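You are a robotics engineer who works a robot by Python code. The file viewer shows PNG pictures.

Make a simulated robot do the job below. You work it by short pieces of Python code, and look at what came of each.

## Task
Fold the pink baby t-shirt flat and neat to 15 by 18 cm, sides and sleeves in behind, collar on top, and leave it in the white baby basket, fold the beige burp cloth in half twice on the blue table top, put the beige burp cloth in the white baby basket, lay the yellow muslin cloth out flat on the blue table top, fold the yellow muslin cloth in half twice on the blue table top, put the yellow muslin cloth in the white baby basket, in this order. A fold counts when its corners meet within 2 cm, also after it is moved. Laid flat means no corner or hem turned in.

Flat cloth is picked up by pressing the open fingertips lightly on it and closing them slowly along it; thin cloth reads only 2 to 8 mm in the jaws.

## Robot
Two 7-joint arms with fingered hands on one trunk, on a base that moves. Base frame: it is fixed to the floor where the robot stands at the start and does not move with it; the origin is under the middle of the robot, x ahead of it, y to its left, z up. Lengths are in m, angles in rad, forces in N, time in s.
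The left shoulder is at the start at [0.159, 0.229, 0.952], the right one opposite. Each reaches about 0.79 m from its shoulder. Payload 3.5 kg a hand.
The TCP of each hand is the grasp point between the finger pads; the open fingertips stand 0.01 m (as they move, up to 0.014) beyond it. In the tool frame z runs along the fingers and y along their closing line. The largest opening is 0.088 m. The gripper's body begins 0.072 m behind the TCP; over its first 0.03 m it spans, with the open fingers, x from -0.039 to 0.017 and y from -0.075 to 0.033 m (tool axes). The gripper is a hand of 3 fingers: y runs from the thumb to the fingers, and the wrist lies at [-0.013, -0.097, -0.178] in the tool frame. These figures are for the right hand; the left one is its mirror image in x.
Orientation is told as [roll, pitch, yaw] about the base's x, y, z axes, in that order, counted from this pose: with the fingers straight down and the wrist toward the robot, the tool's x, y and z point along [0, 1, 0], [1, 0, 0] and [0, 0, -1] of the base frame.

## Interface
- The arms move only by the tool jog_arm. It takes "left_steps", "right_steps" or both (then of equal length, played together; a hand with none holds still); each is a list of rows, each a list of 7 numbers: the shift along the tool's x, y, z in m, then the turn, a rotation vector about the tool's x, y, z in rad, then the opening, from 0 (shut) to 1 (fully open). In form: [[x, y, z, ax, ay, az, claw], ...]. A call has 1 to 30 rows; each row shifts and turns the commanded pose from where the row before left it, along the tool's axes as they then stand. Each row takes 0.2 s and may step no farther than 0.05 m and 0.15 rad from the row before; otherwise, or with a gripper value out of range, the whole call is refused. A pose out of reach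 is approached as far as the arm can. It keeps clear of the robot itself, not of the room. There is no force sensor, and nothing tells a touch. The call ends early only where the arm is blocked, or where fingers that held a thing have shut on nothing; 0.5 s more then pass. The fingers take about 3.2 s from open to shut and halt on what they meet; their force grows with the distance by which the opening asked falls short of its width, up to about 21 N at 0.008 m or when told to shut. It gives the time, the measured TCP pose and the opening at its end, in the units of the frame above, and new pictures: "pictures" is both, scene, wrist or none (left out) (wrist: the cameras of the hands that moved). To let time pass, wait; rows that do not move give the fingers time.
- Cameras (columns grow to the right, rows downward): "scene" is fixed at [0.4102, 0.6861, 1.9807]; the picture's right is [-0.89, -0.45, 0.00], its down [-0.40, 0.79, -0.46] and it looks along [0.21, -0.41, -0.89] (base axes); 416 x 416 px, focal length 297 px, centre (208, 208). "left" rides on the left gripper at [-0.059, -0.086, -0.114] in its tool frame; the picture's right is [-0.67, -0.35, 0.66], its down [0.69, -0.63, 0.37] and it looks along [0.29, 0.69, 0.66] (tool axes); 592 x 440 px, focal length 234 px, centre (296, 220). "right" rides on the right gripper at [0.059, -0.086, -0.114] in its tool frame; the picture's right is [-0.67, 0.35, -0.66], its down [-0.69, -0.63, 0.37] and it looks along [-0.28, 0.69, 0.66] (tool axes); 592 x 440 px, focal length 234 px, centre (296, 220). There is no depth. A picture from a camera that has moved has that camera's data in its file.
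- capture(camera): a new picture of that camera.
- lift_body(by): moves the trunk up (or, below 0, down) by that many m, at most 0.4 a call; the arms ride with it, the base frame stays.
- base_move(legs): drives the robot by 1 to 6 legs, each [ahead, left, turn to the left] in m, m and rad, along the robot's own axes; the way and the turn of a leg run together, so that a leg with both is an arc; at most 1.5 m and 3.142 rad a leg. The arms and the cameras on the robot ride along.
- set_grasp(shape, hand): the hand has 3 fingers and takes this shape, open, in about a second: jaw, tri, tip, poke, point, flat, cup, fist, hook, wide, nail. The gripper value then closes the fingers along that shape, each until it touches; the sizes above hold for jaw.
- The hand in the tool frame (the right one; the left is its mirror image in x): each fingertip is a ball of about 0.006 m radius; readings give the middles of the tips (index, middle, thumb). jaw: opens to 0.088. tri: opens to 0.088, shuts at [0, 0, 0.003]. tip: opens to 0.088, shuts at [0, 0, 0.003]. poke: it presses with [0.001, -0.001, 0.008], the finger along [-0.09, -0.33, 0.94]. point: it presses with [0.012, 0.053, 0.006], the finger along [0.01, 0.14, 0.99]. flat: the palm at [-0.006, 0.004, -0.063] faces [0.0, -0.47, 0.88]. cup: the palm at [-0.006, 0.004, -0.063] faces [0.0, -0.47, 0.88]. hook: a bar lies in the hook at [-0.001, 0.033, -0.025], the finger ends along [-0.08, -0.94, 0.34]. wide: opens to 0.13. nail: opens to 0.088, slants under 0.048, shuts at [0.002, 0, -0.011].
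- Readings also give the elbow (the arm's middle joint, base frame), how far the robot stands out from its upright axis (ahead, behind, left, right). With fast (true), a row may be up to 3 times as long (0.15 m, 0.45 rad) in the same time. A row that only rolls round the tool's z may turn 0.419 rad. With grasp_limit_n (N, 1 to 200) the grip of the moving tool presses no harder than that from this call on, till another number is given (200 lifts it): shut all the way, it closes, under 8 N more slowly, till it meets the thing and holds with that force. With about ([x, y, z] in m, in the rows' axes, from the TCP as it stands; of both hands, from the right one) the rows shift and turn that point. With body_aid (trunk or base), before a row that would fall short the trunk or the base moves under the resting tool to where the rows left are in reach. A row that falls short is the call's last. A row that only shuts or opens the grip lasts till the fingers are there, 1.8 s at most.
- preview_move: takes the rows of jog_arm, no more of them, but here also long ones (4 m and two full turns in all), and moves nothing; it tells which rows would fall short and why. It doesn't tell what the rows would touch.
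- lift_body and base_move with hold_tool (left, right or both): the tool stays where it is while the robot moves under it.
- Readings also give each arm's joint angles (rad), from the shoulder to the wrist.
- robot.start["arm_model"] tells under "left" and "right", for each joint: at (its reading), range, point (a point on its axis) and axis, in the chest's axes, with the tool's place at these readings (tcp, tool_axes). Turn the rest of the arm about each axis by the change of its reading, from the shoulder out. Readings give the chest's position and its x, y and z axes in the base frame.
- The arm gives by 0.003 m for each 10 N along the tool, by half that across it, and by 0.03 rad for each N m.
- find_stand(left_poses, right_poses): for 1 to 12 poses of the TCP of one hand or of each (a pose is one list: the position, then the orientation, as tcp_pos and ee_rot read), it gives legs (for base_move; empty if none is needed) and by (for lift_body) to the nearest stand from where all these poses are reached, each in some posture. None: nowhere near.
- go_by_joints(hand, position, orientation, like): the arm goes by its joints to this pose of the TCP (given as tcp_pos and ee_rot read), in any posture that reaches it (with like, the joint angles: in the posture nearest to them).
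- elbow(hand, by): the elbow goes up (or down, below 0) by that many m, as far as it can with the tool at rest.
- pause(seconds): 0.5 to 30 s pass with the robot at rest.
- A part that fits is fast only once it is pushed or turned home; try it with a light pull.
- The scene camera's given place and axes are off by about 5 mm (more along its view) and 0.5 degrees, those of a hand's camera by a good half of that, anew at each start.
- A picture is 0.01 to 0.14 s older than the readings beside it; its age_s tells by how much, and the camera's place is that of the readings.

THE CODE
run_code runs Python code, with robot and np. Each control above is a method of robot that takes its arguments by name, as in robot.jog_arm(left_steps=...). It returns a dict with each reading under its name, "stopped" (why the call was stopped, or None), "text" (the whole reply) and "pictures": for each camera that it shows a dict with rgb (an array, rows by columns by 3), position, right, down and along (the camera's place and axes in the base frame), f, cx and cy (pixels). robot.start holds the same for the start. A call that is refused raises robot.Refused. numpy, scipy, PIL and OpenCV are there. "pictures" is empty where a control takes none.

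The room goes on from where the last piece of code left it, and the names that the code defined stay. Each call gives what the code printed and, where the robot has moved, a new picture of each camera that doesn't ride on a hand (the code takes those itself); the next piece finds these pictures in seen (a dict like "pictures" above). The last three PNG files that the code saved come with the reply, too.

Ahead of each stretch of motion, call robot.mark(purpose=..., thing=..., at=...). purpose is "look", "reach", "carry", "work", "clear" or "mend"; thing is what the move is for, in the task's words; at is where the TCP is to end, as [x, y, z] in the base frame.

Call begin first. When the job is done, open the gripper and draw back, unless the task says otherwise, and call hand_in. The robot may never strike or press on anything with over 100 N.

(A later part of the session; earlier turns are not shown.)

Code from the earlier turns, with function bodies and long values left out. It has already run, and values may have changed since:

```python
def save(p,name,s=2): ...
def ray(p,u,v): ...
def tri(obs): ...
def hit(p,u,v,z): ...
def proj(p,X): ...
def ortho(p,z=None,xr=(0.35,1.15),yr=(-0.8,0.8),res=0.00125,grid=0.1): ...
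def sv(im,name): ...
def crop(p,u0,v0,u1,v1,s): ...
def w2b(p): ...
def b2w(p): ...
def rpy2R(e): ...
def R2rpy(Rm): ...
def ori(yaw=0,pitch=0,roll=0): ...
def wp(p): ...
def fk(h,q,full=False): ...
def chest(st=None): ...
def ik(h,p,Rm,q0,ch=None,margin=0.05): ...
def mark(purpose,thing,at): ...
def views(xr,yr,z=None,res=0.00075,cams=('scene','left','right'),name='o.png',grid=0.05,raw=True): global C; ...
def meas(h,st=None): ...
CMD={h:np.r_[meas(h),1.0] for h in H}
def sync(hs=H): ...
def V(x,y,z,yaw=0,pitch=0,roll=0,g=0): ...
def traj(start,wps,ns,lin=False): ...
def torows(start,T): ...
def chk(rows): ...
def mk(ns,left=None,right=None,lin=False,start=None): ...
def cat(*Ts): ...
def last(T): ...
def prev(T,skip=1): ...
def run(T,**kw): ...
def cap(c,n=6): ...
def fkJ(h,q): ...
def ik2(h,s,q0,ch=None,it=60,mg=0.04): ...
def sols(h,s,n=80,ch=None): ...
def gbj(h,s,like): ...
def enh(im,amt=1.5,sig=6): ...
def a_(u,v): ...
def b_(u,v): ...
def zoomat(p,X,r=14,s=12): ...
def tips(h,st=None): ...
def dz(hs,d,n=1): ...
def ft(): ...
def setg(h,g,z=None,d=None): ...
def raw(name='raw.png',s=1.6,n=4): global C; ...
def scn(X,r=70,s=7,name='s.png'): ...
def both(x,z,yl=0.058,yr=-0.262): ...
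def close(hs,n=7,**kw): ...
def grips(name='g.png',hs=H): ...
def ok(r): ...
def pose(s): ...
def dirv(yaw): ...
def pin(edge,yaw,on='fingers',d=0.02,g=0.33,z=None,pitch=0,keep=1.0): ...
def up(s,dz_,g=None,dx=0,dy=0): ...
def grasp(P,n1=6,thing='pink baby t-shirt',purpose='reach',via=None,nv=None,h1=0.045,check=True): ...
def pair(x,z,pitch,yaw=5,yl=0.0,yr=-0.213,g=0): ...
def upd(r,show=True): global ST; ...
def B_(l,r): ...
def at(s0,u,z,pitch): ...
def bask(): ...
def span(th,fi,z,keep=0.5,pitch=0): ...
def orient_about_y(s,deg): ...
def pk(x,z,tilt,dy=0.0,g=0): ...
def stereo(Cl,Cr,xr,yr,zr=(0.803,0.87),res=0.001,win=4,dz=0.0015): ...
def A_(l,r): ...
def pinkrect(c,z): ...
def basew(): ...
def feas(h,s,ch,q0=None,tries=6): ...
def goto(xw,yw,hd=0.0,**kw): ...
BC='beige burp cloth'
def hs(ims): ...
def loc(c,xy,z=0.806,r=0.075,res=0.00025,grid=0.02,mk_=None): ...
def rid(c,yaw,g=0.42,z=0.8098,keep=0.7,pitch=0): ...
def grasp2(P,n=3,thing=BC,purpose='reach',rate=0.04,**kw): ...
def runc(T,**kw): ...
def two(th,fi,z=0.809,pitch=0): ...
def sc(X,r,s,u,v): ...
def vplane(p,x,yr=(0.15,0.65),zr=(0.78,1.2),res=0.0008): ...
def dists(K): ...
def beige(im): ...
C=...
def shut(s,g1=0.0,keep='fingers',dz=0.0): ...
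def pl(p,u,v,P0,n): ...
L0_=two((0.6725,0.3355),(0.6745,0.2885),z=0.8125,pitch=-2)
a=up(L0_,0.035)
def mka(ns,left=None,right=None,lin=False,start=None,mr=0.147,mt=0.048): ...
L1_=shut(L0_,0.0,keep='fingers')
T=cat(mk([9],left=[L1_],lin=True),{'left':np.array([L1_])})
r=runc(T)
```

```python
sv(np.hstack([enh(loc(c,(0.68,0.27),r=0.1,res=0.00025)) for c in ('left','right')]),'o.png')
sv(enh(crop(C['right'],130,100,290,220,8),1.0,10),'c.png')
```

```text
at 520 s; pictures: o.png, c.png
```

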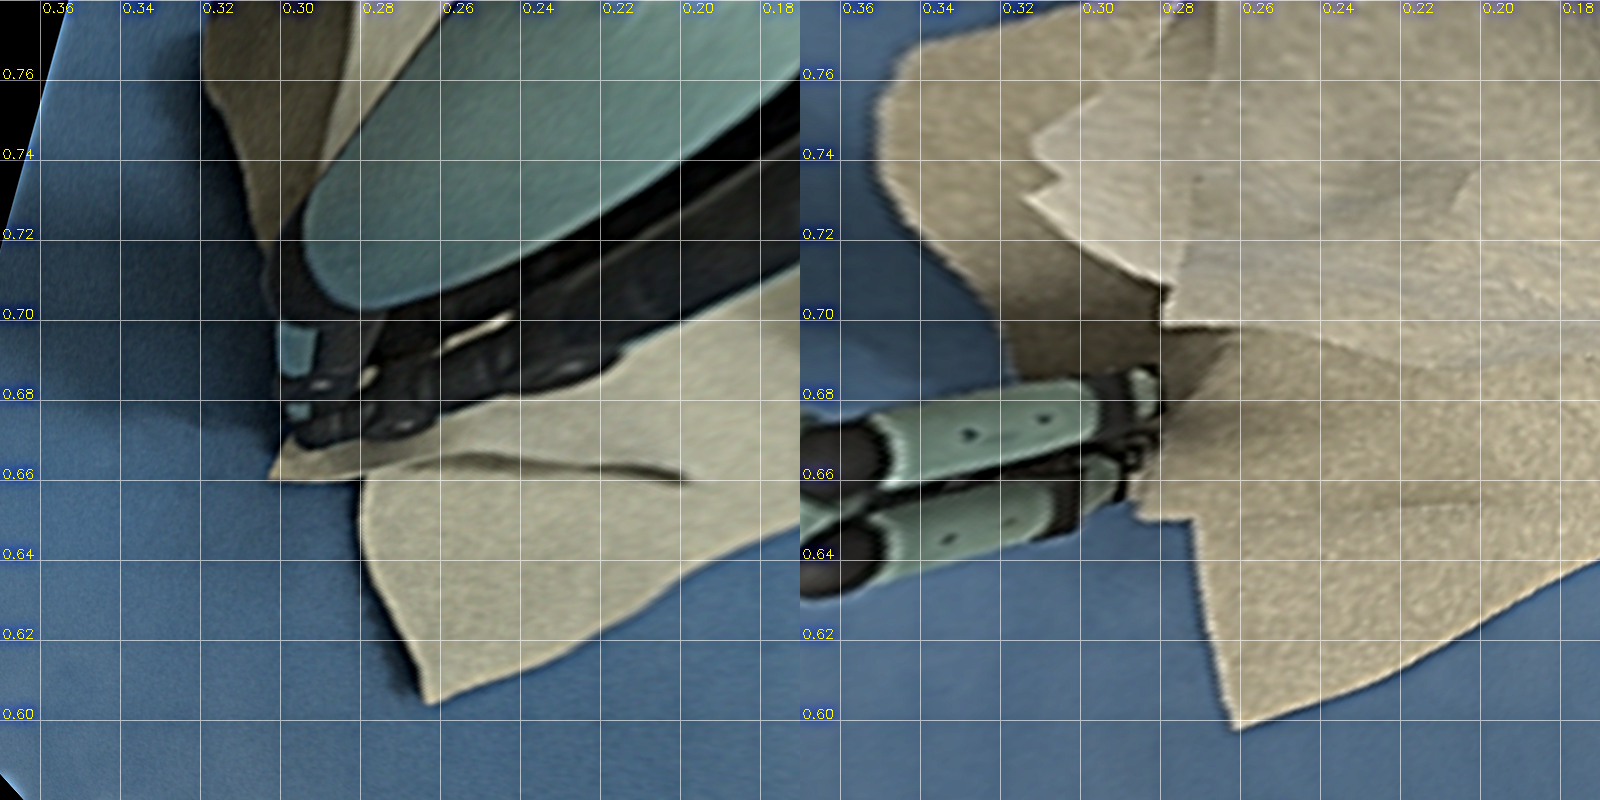

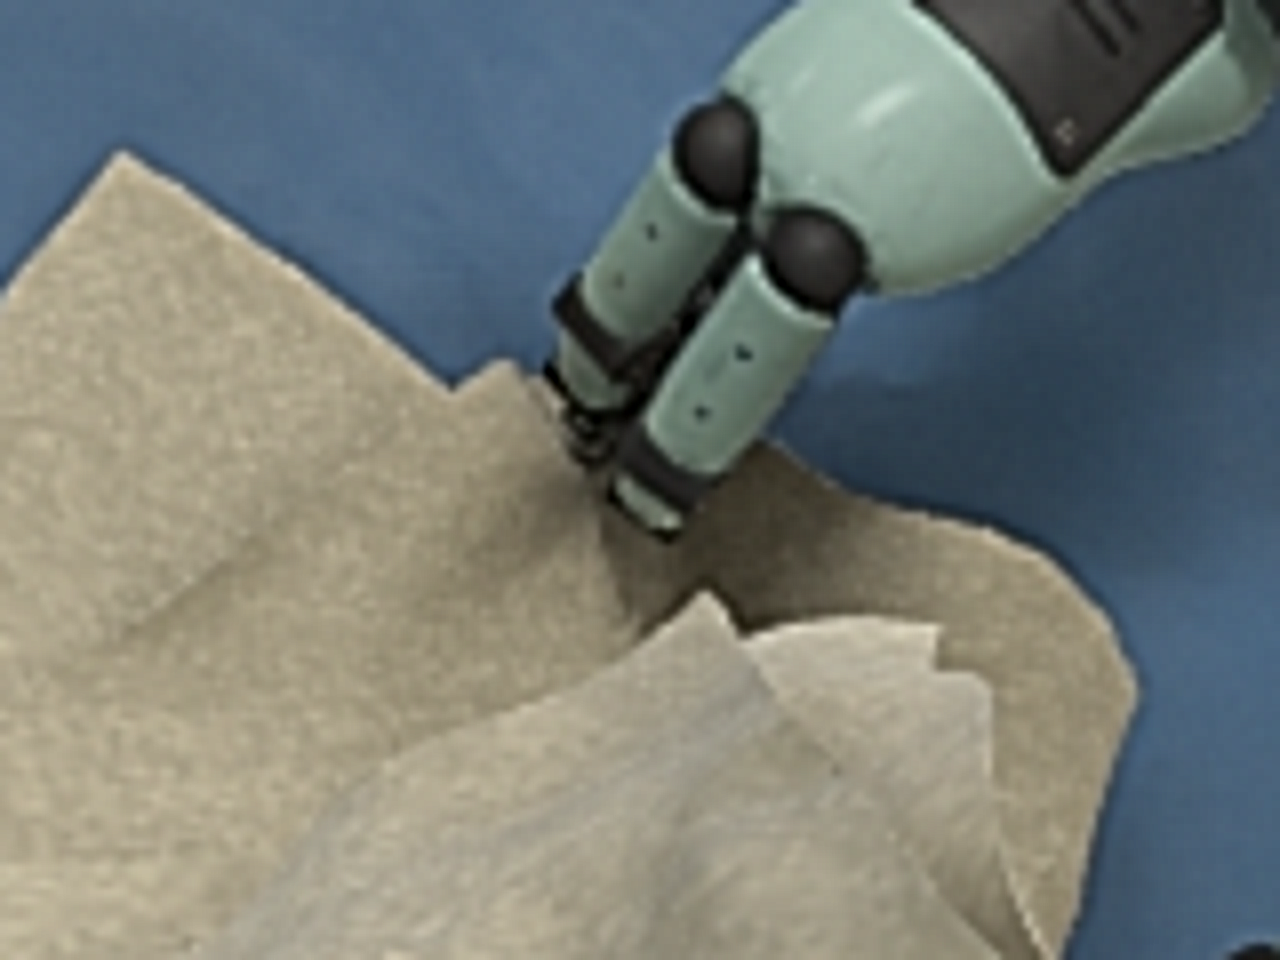

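```python
a=up(L1_,0.03,dy=-0.004,dx=0.003)
T=mk([4],left=[a]);r=runc(T);ft();raw(n=6)
sv(enh(crop(C['left'],240,190,400,350,6),1.0,10),'c.png')
```

```text
t=520.7 stopped: None
  left [0.6782 0.29   0.8411] [ -0.1  -3.7 -87.7] w 0.0046 elb [0.565 0.662 1.   ] q [1.564, 0.578, -1.124, 1.536, 1.902, -1.129, -0.028]
  right [0.7802 0.1378 0.9516] [-0.1  0.  89.8] w 0.004 elb [ 0.526 -0.017  1.029] q [1.466, 0.927, -0.55, 1.079, 2.51, -2.124, -0.342]
   err left [ 1.  -0.5 -1.4 -0.1  0.3 -0.1]
   left [-0.0047  0.0066  0.0015  0.0095  0.0059  0.0018 -0.0002  0.0014 -0.0017] tipz [0.84   0.8397 0.8429]
   right [ 0.0103  0.0064  0.003  -0.0086  0.0081  0.0028  0.0038 -0.003   0.    ] tipz [0.9486 0.9488 0.9516]
at 521 s; pictures: scene, raw.png, c.png
```

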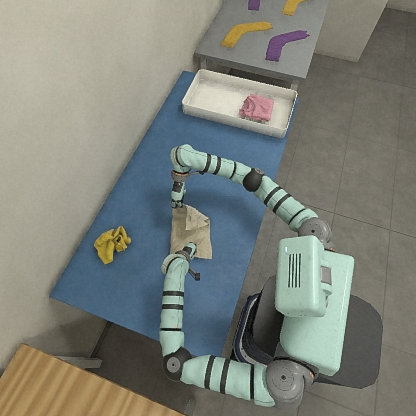

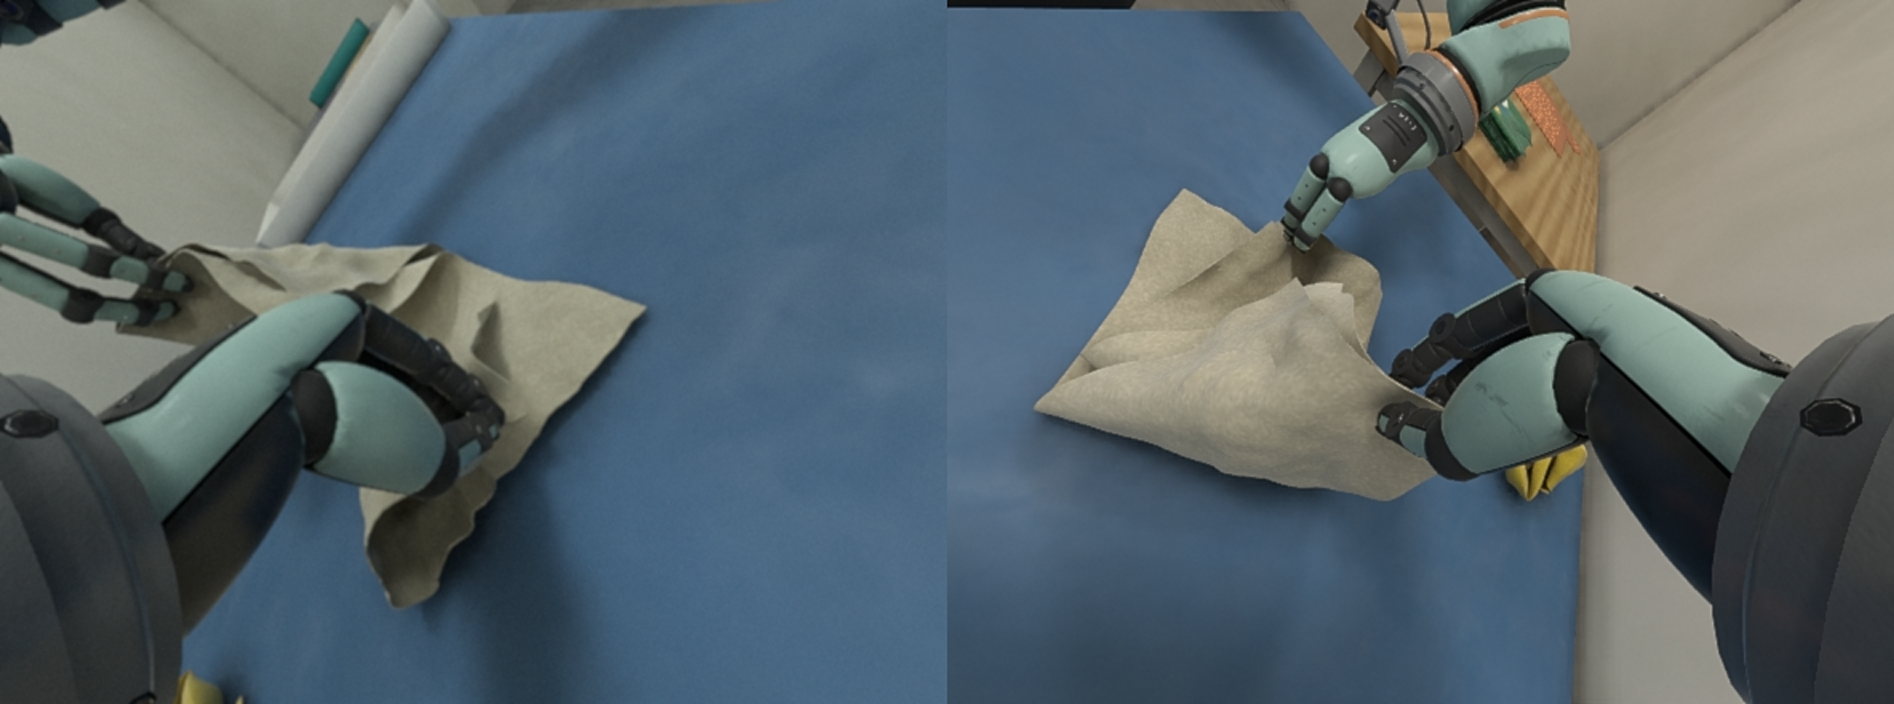

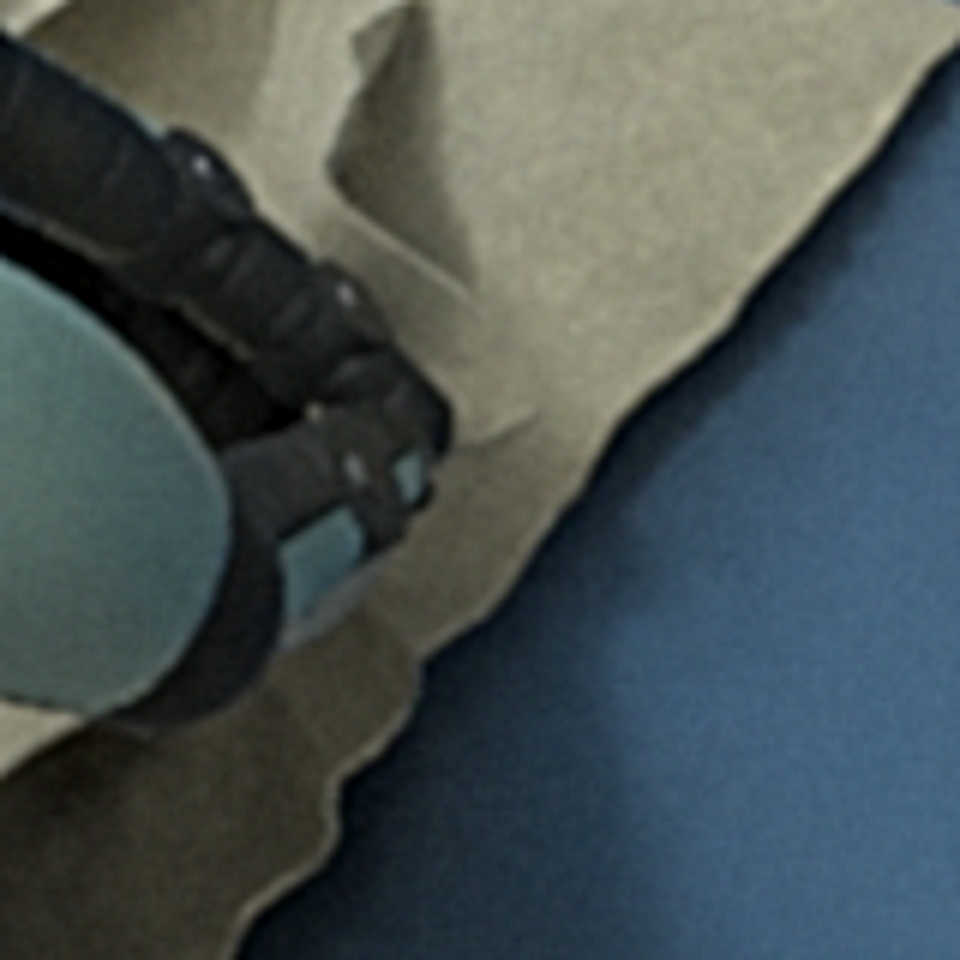

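```python
w=[V(0.688,0.284,0.895,-85,-2),V(0.693,0.279,0.937,-82,0)]
mark('work',BC,w[-1][:3])
T=mk([4,4],left=w);r=runc(T);ft();raw(n=6)
sv(np.hstack([enh(loc(c,(0.69,0.24),r=0.12,res=0.0003)) for c in ('left','right')]),'o.png')
```

```text
t=523.4 stopped: None
  left [0.6931 0.2789 0.9357] [ -0.    0.2 -81.9] w 0.0046 elb [0.574 0.637 1.071] q [1.801, 0.569, -1.117, 1.445, 2.047, -1.295, 0.176]
  right [0.7802 0.1377 0.9516] [-0.1  0.  89.8] w 0.004 elb [ 0.526 -0.017  1.029] q [1.466, 0.927, -0.55, 1.079, 2.51, -2.124, -0.342]
   err left [ 0.1 -0.1 -1.3  0.1  0.2 -0. ]
   left [-0.0047  0.0066  0.0015  0.0095  0.0059  0.0018 -0.0002  0.0014 -0.0017] tipz [0.9342 0.9339 0.9374]
   right [ 0.0103  0.0064  0.003  -0.0086  0.0081  0.0028  0.0038 -0.003   0.    ] tipz [0.9486 0.9488 0.9516]
at 523 s; pictures: scene, raw.png, o.png
```

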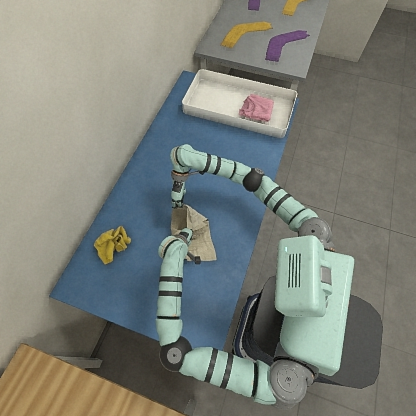

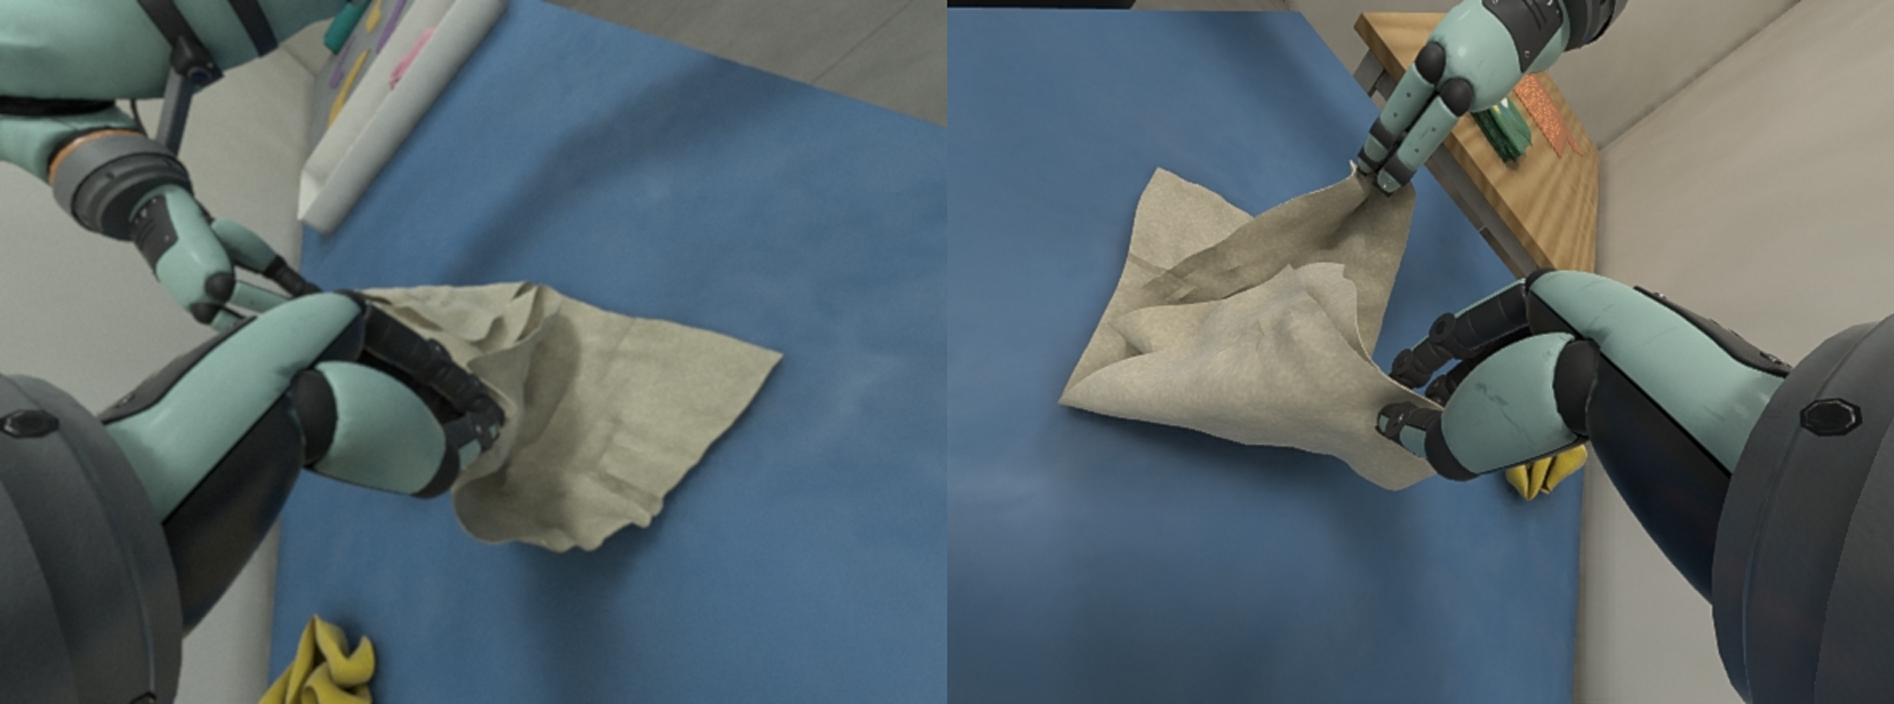

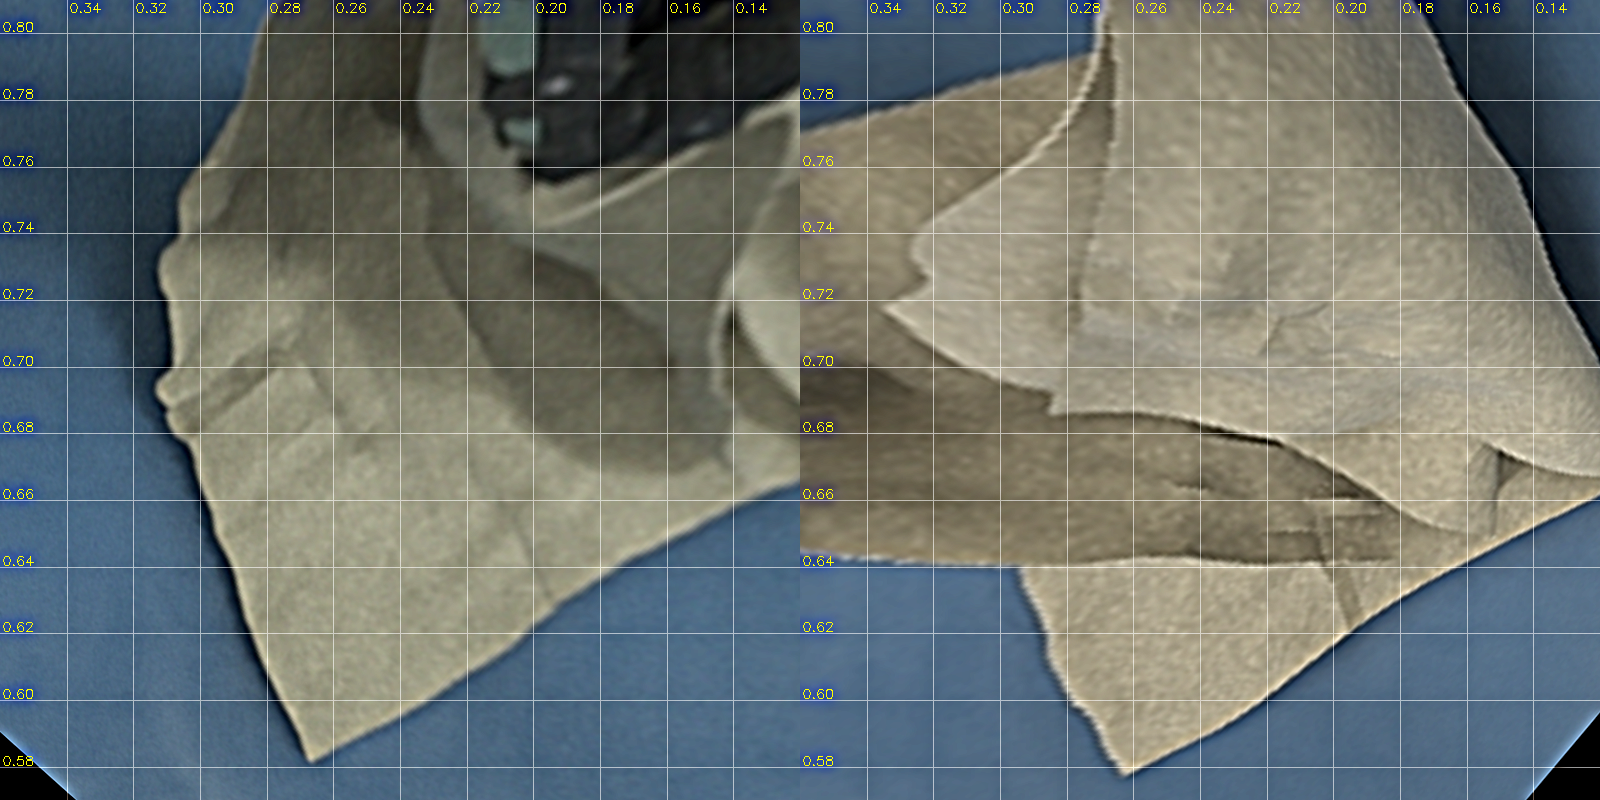

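```python
w=[V(0.650,0.280,0.912,-76,0),V(0.612,0.273,0.868,-72,0),V(0.603,0.270,0.838,-70,0)]
mark('work',BC,w[-1][:3])
T=mk([4,4,3],left=w);r=runc(T);ft();raw(n=6)
sv(np.hstack([enh(loc(c,(0.65,0.23),r=0.12,res=0.0003)) for c in ('left','right')]),'o.png')
```

```text
t=525.9 stopped: None
  left [0.6027 0.2702 0.8369] [  0.    0.1 -70.4] w 0.0046 elb [0.572 0.653 1.035] q [1.703, 0.592, -1.325, 1.885, 1.477, -1.105, 0.834]
  right [0.7802 0.1377 0.9516] [-0.1  0.  89.8] w 0.004 elb [ 0.526 -0.017  1.028] q [1.47, 0.929, -0.55, 1.08, 2.513, -2.126, -0.34]
   err left [-0.3  0.2 -1.1 -0.4  0.1  0. ]
   left [-0.0047  0.0066  0.0015  0.0095  0.0059  0.0018 -0.0002  0.0014 -0.0017] tipz [0.8354 0.8351 0.8386]
   right [ 0.0103  0.0064  0.003  -0.0086  0.0081  0.0028  0.0038 -0.003   0.    ] tipz [0.9486 0.9488 0.9516]
at 526 s; pictures: scene, raw.png, o.png
```

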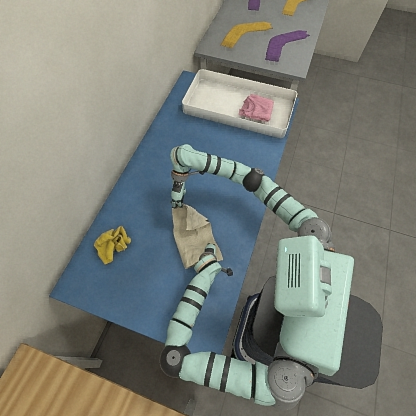

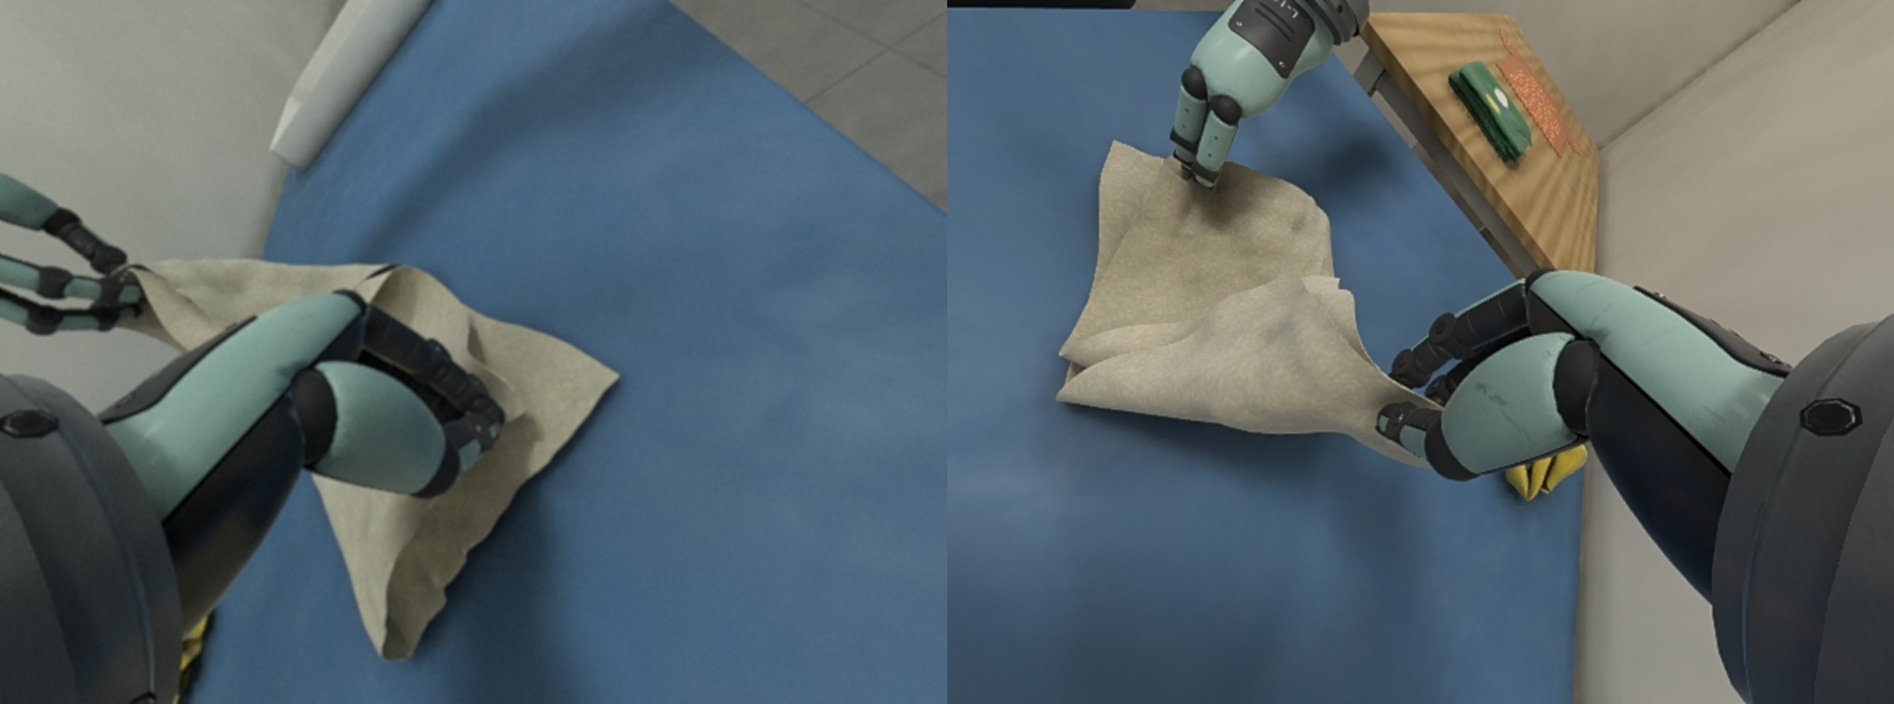

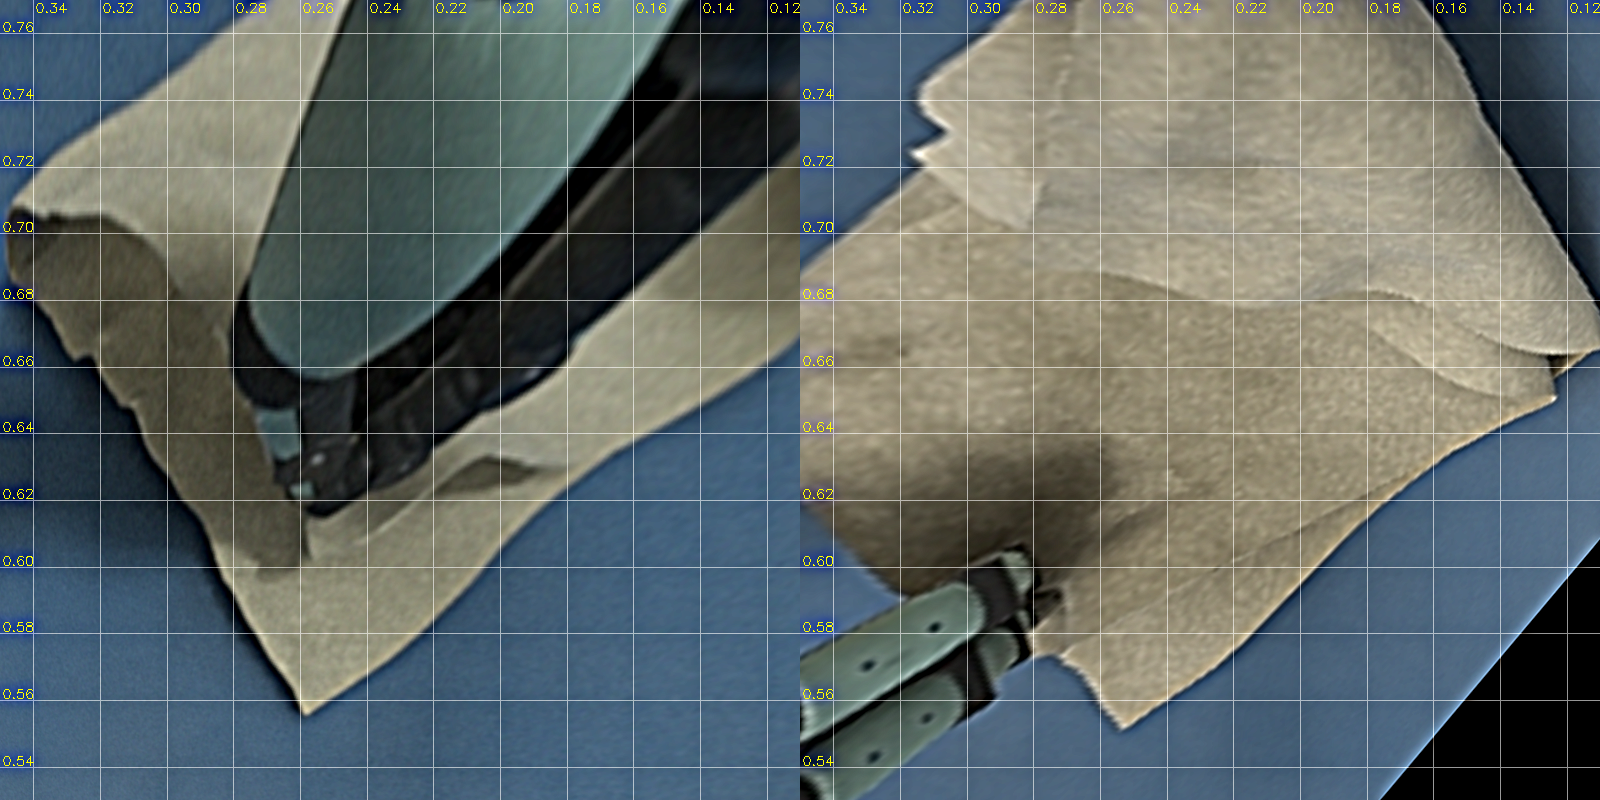

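```python
w=[V(0.570,0.258,0.830,-63,0)]
T=mk([5],left=w);r=prev(T)
if ok(r):
    mark('work',BC,w[-1][:3]);r=runc(T);ft();raw(n=6)
    sv(np.hstack([enh(loc(c,(0.62,0.23),r=0.12,res=0.0003)) for c in ('left','right')]),'o.png')
```

```text
left n 5 max step (np.float64(0.011), np.float64(0.036))
every row is in reach
left fingertips at the last pose, as now bent (base frame): [[0.534, 0.319, 0.827], [0.545, 0.326, 0.827], [0.535, 0.325, 0.831]]
t=527.4 stopped: None
  left [0.5701 0.2582 0.8287] [ -0.2   0.  -63.1] w 0.0046 elb [0.574 0.635 1.032] q [1.714, 0.532, -1.361, 1.983, 1.326, -1.215, 1.196]
  right [0.7802 0.1377 0.9516] [-0.1  0.  89.8] w 0.004 elb [ 0.526 -0.017  1.028] q [1.47, 0.929, -0.55, 1.08, 2.513, -2.126, -0.34]
   err left [ 0.1  0.2 -1.3 -0.1  0.  -0.2]
   left [-0.0047  0.0066  0.0015  0.0095  0.0059  0.0018 -0.0002  0.0014 -0.0017] tipz [0.8272 0.8269 0.8304]
   right [ 0.0103  0.0064  0.003  -0.0086  0.0081  0.0028  0.0038 -0.003   0.    ] tipz [0.9486 0.9488 0.9516]
at 527 s; pictures: scene, raw.png, o.png
```

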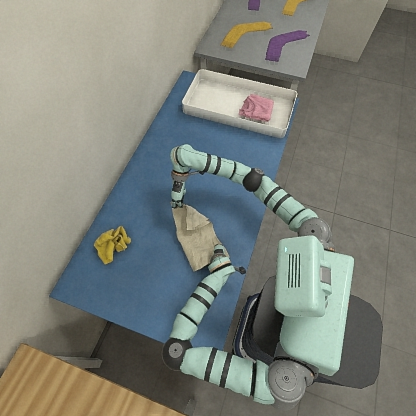

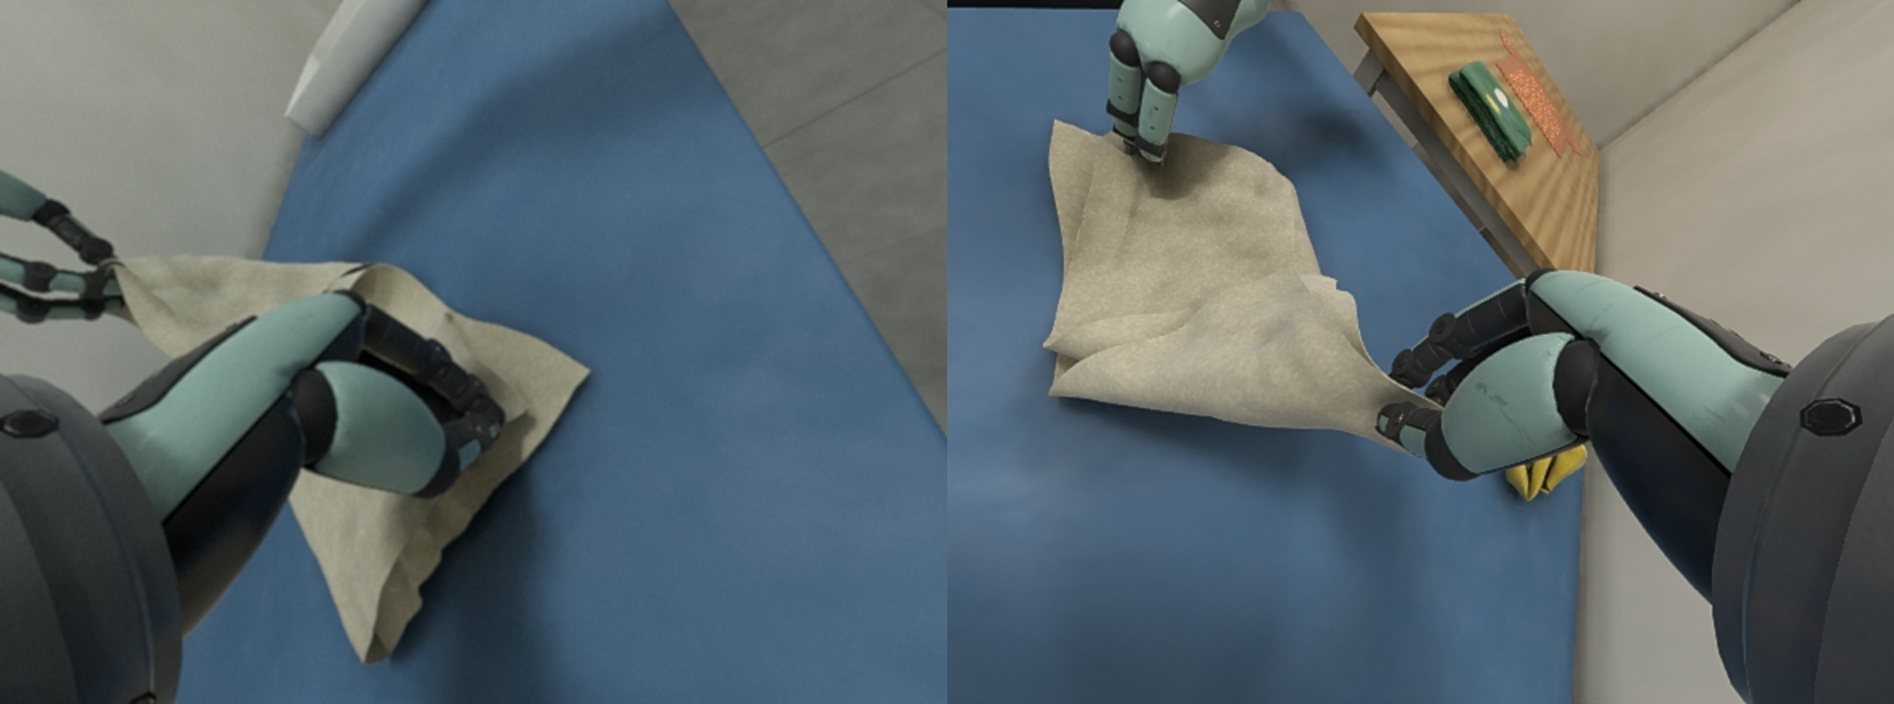

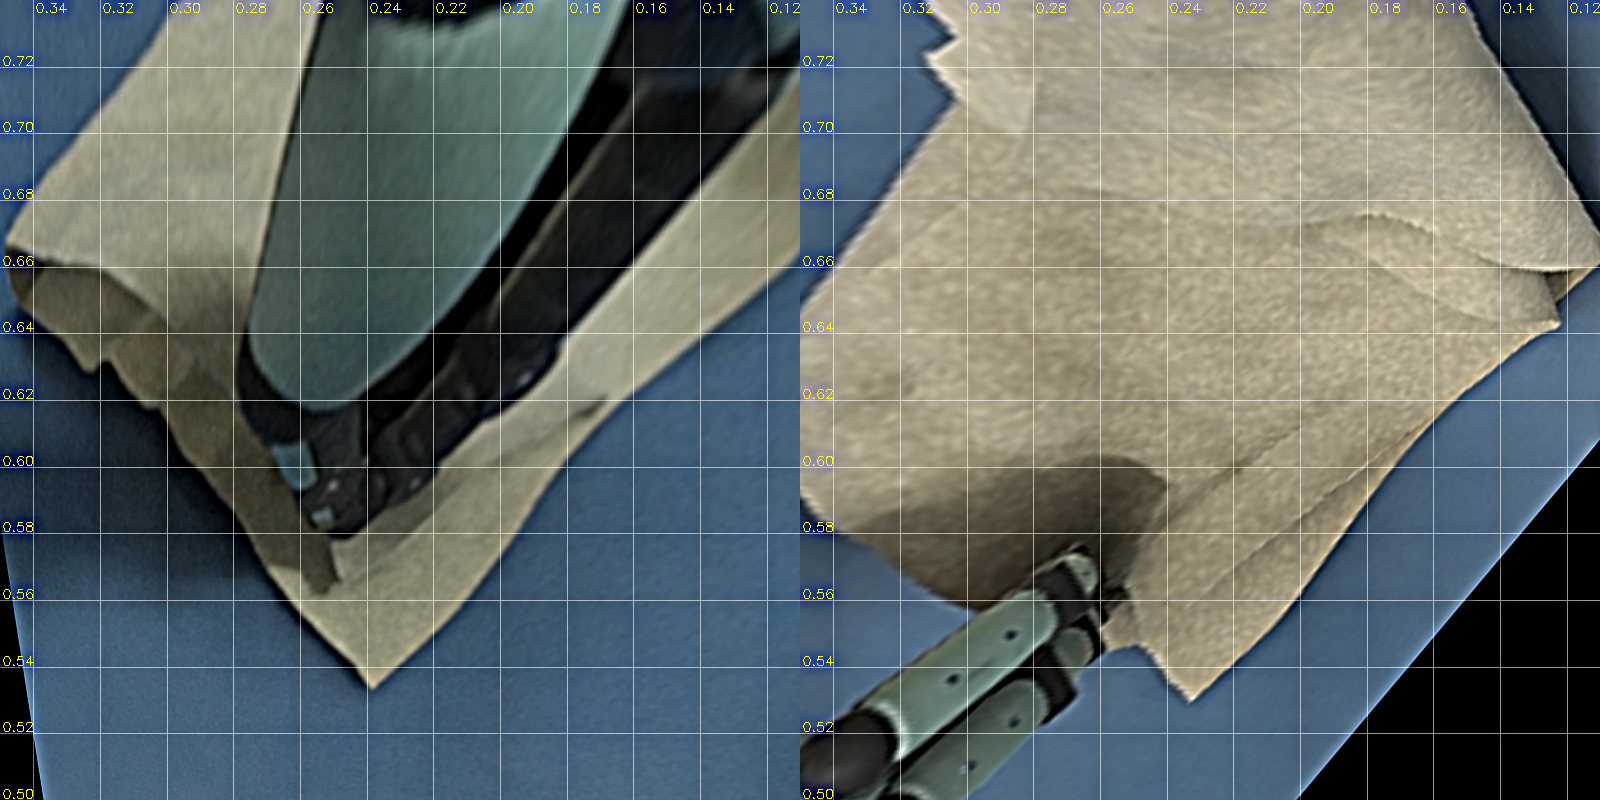

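```python
print('A',tri([(C['left'],591/1.6,371/1.6),(C['right'],(1055-947)/1.6,120/1.6)]))
scn((0.68,0.22,0.85),r=45,s=11)
sv(enh(crop(C['right'],50,60,330,300,4)),'c.png')
sv(enh(crop(C['left'],60,140,390,430,4)),'c2.png')
```

```text
A (array([0.5315, 0.2358, 0.8046]), [0.0032, 0.0032])
at 527 s; pictures: s.png, c.png, c2.png
```

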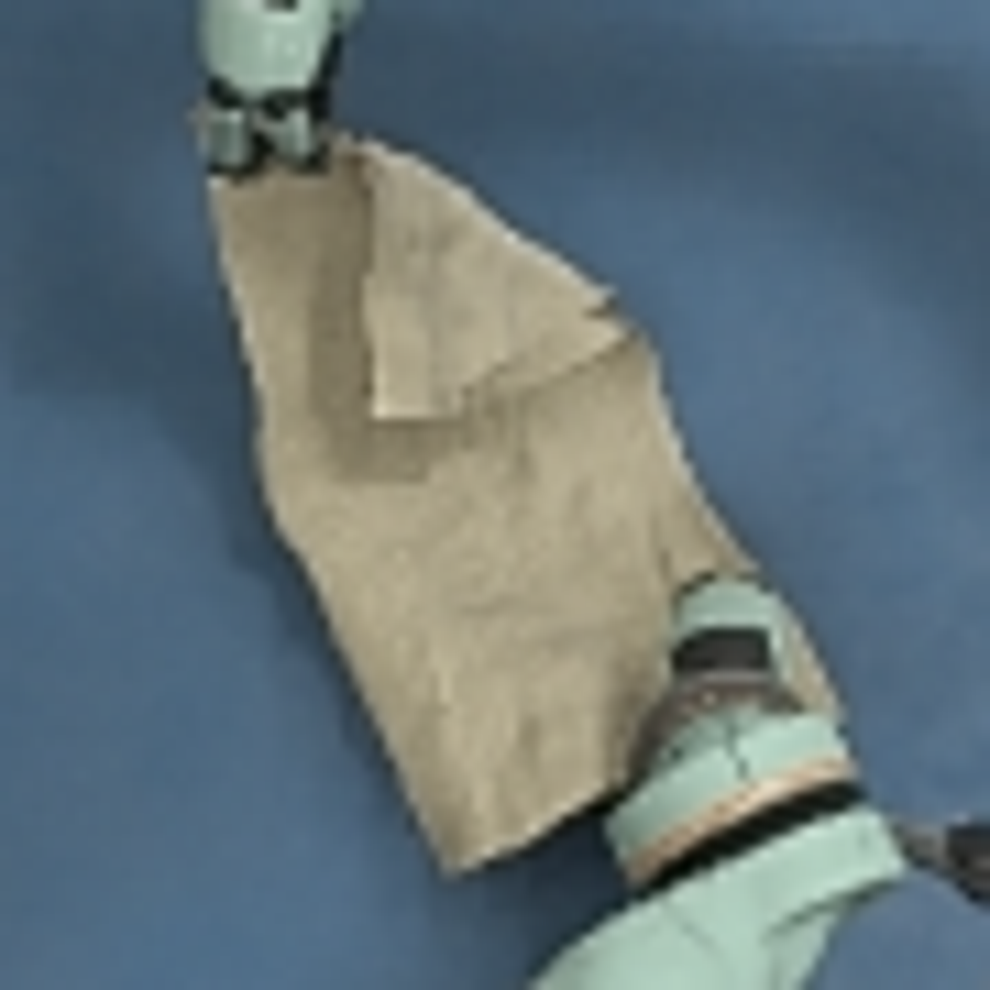

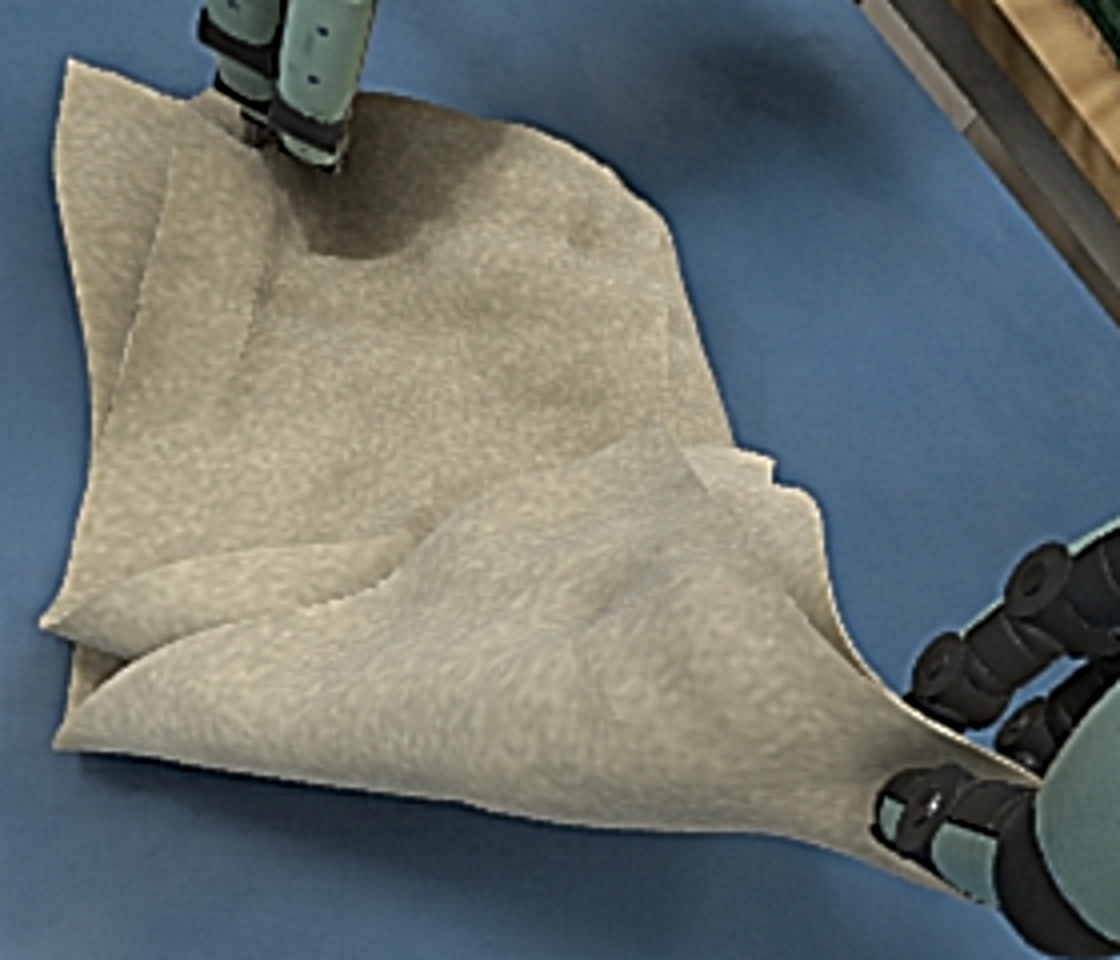

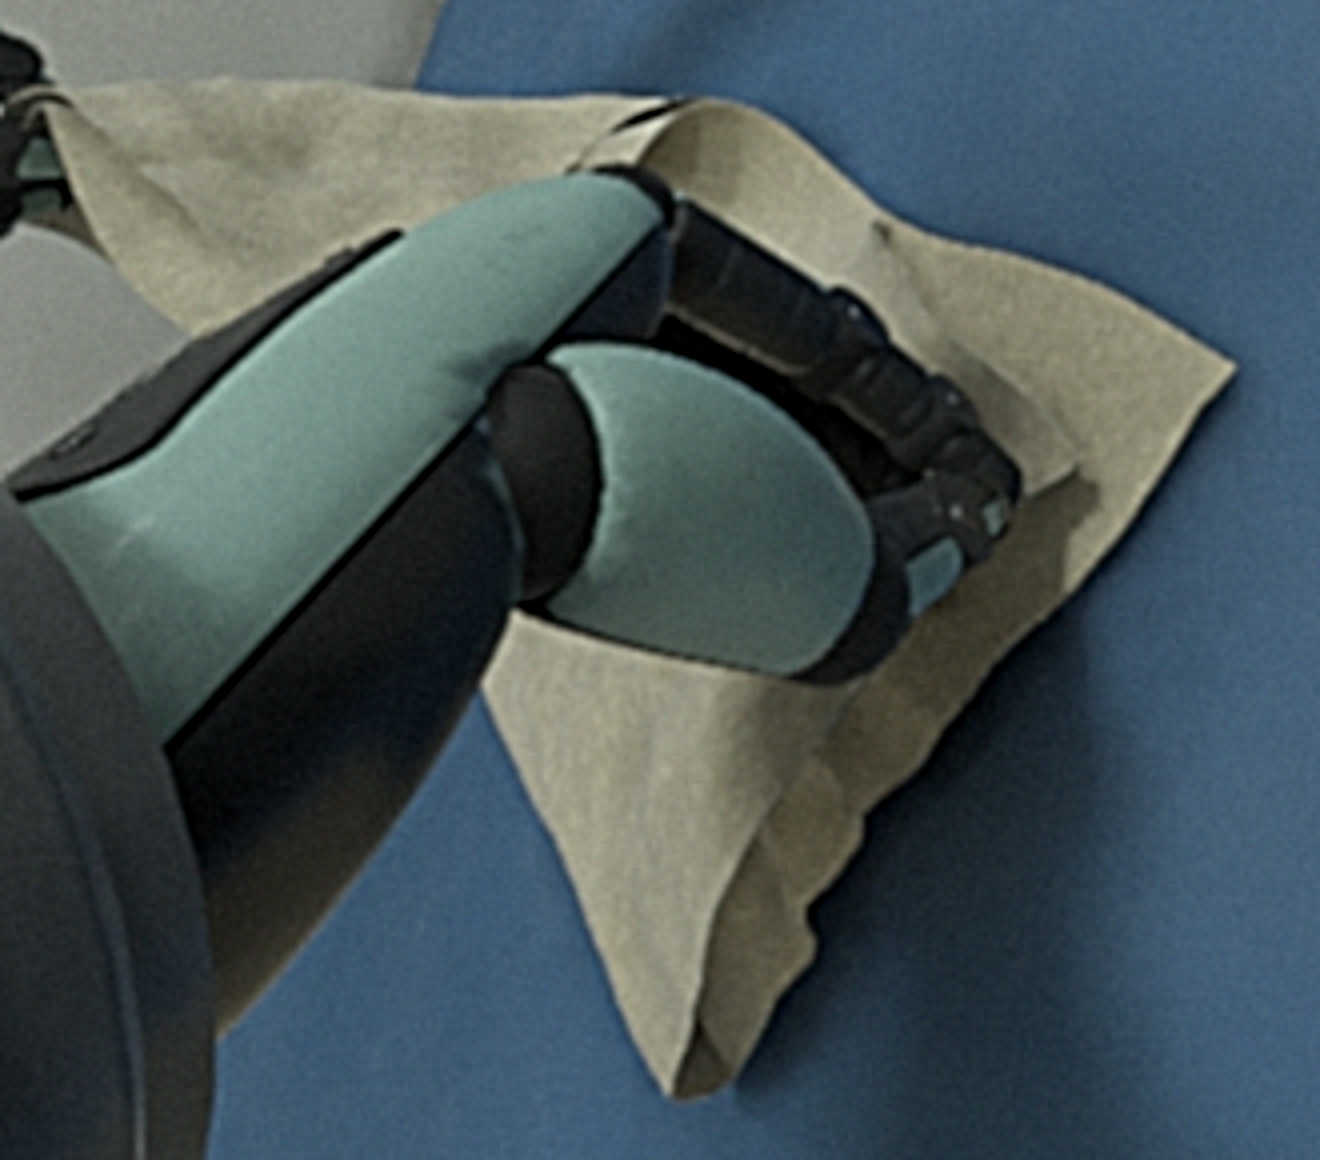

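```python
w=[V(0.563,0.252,0.8150,-60,0)]
T=mk([3],left=w);r=prev(T)
if ok(r):
    mark('work',BC,w[-1][:3]);r=runc(T);ft();raw(n=6)
    sv(np.hstack([enh(loc(c,(0.60,0.26),r=0.1,res=0.00025)) for c in ('left','right')]),'o.png')
```

```text
left n 3 max step (np.float64(0.008), np.float64(0.025))
every row is in reach
left fingertips at the last pose, as now bent (base frame): [[0.529, 0.312, 0.812], [0.539, 0.32, 0.812], [0.529, 0.318, 0.816]]
t=528.2 stopped: None
  left [0.563  0.2518 0.8136] [  0.2   0.1 -60. ] w 0.0046 elb [0.574 0.623 1.022] q [1.698, 0.487, -1.388, 1.983, 1.258, -1.265, 1.314]
  right [0.7801 0.1376 0.9516] [-0.1  0.  89.8] w 0.004 elb [ 0.526 -0.017  1.028] q [1.47, 0.929, -0.55, 1.08, 2.513, -2.126, -0.34]
   err left [-0.  -0.2 -1.4 -0.   0.1  0.2]
   left [-0.0047  0.0066  0.0015  0.0095  0.0059  0.0018 -0.0002  0.0014 -0.0017] tipz [0.8121 0.8118 0.8153]
   right [ 0.0103  0.0064  0.003  -0.0086  0.0081  0.0028  0.0038 -0.003   0.    ] tipz [0.9486 0.9488 0.9516]
at 528 s; pictures: scene, raw.png, o.png
```

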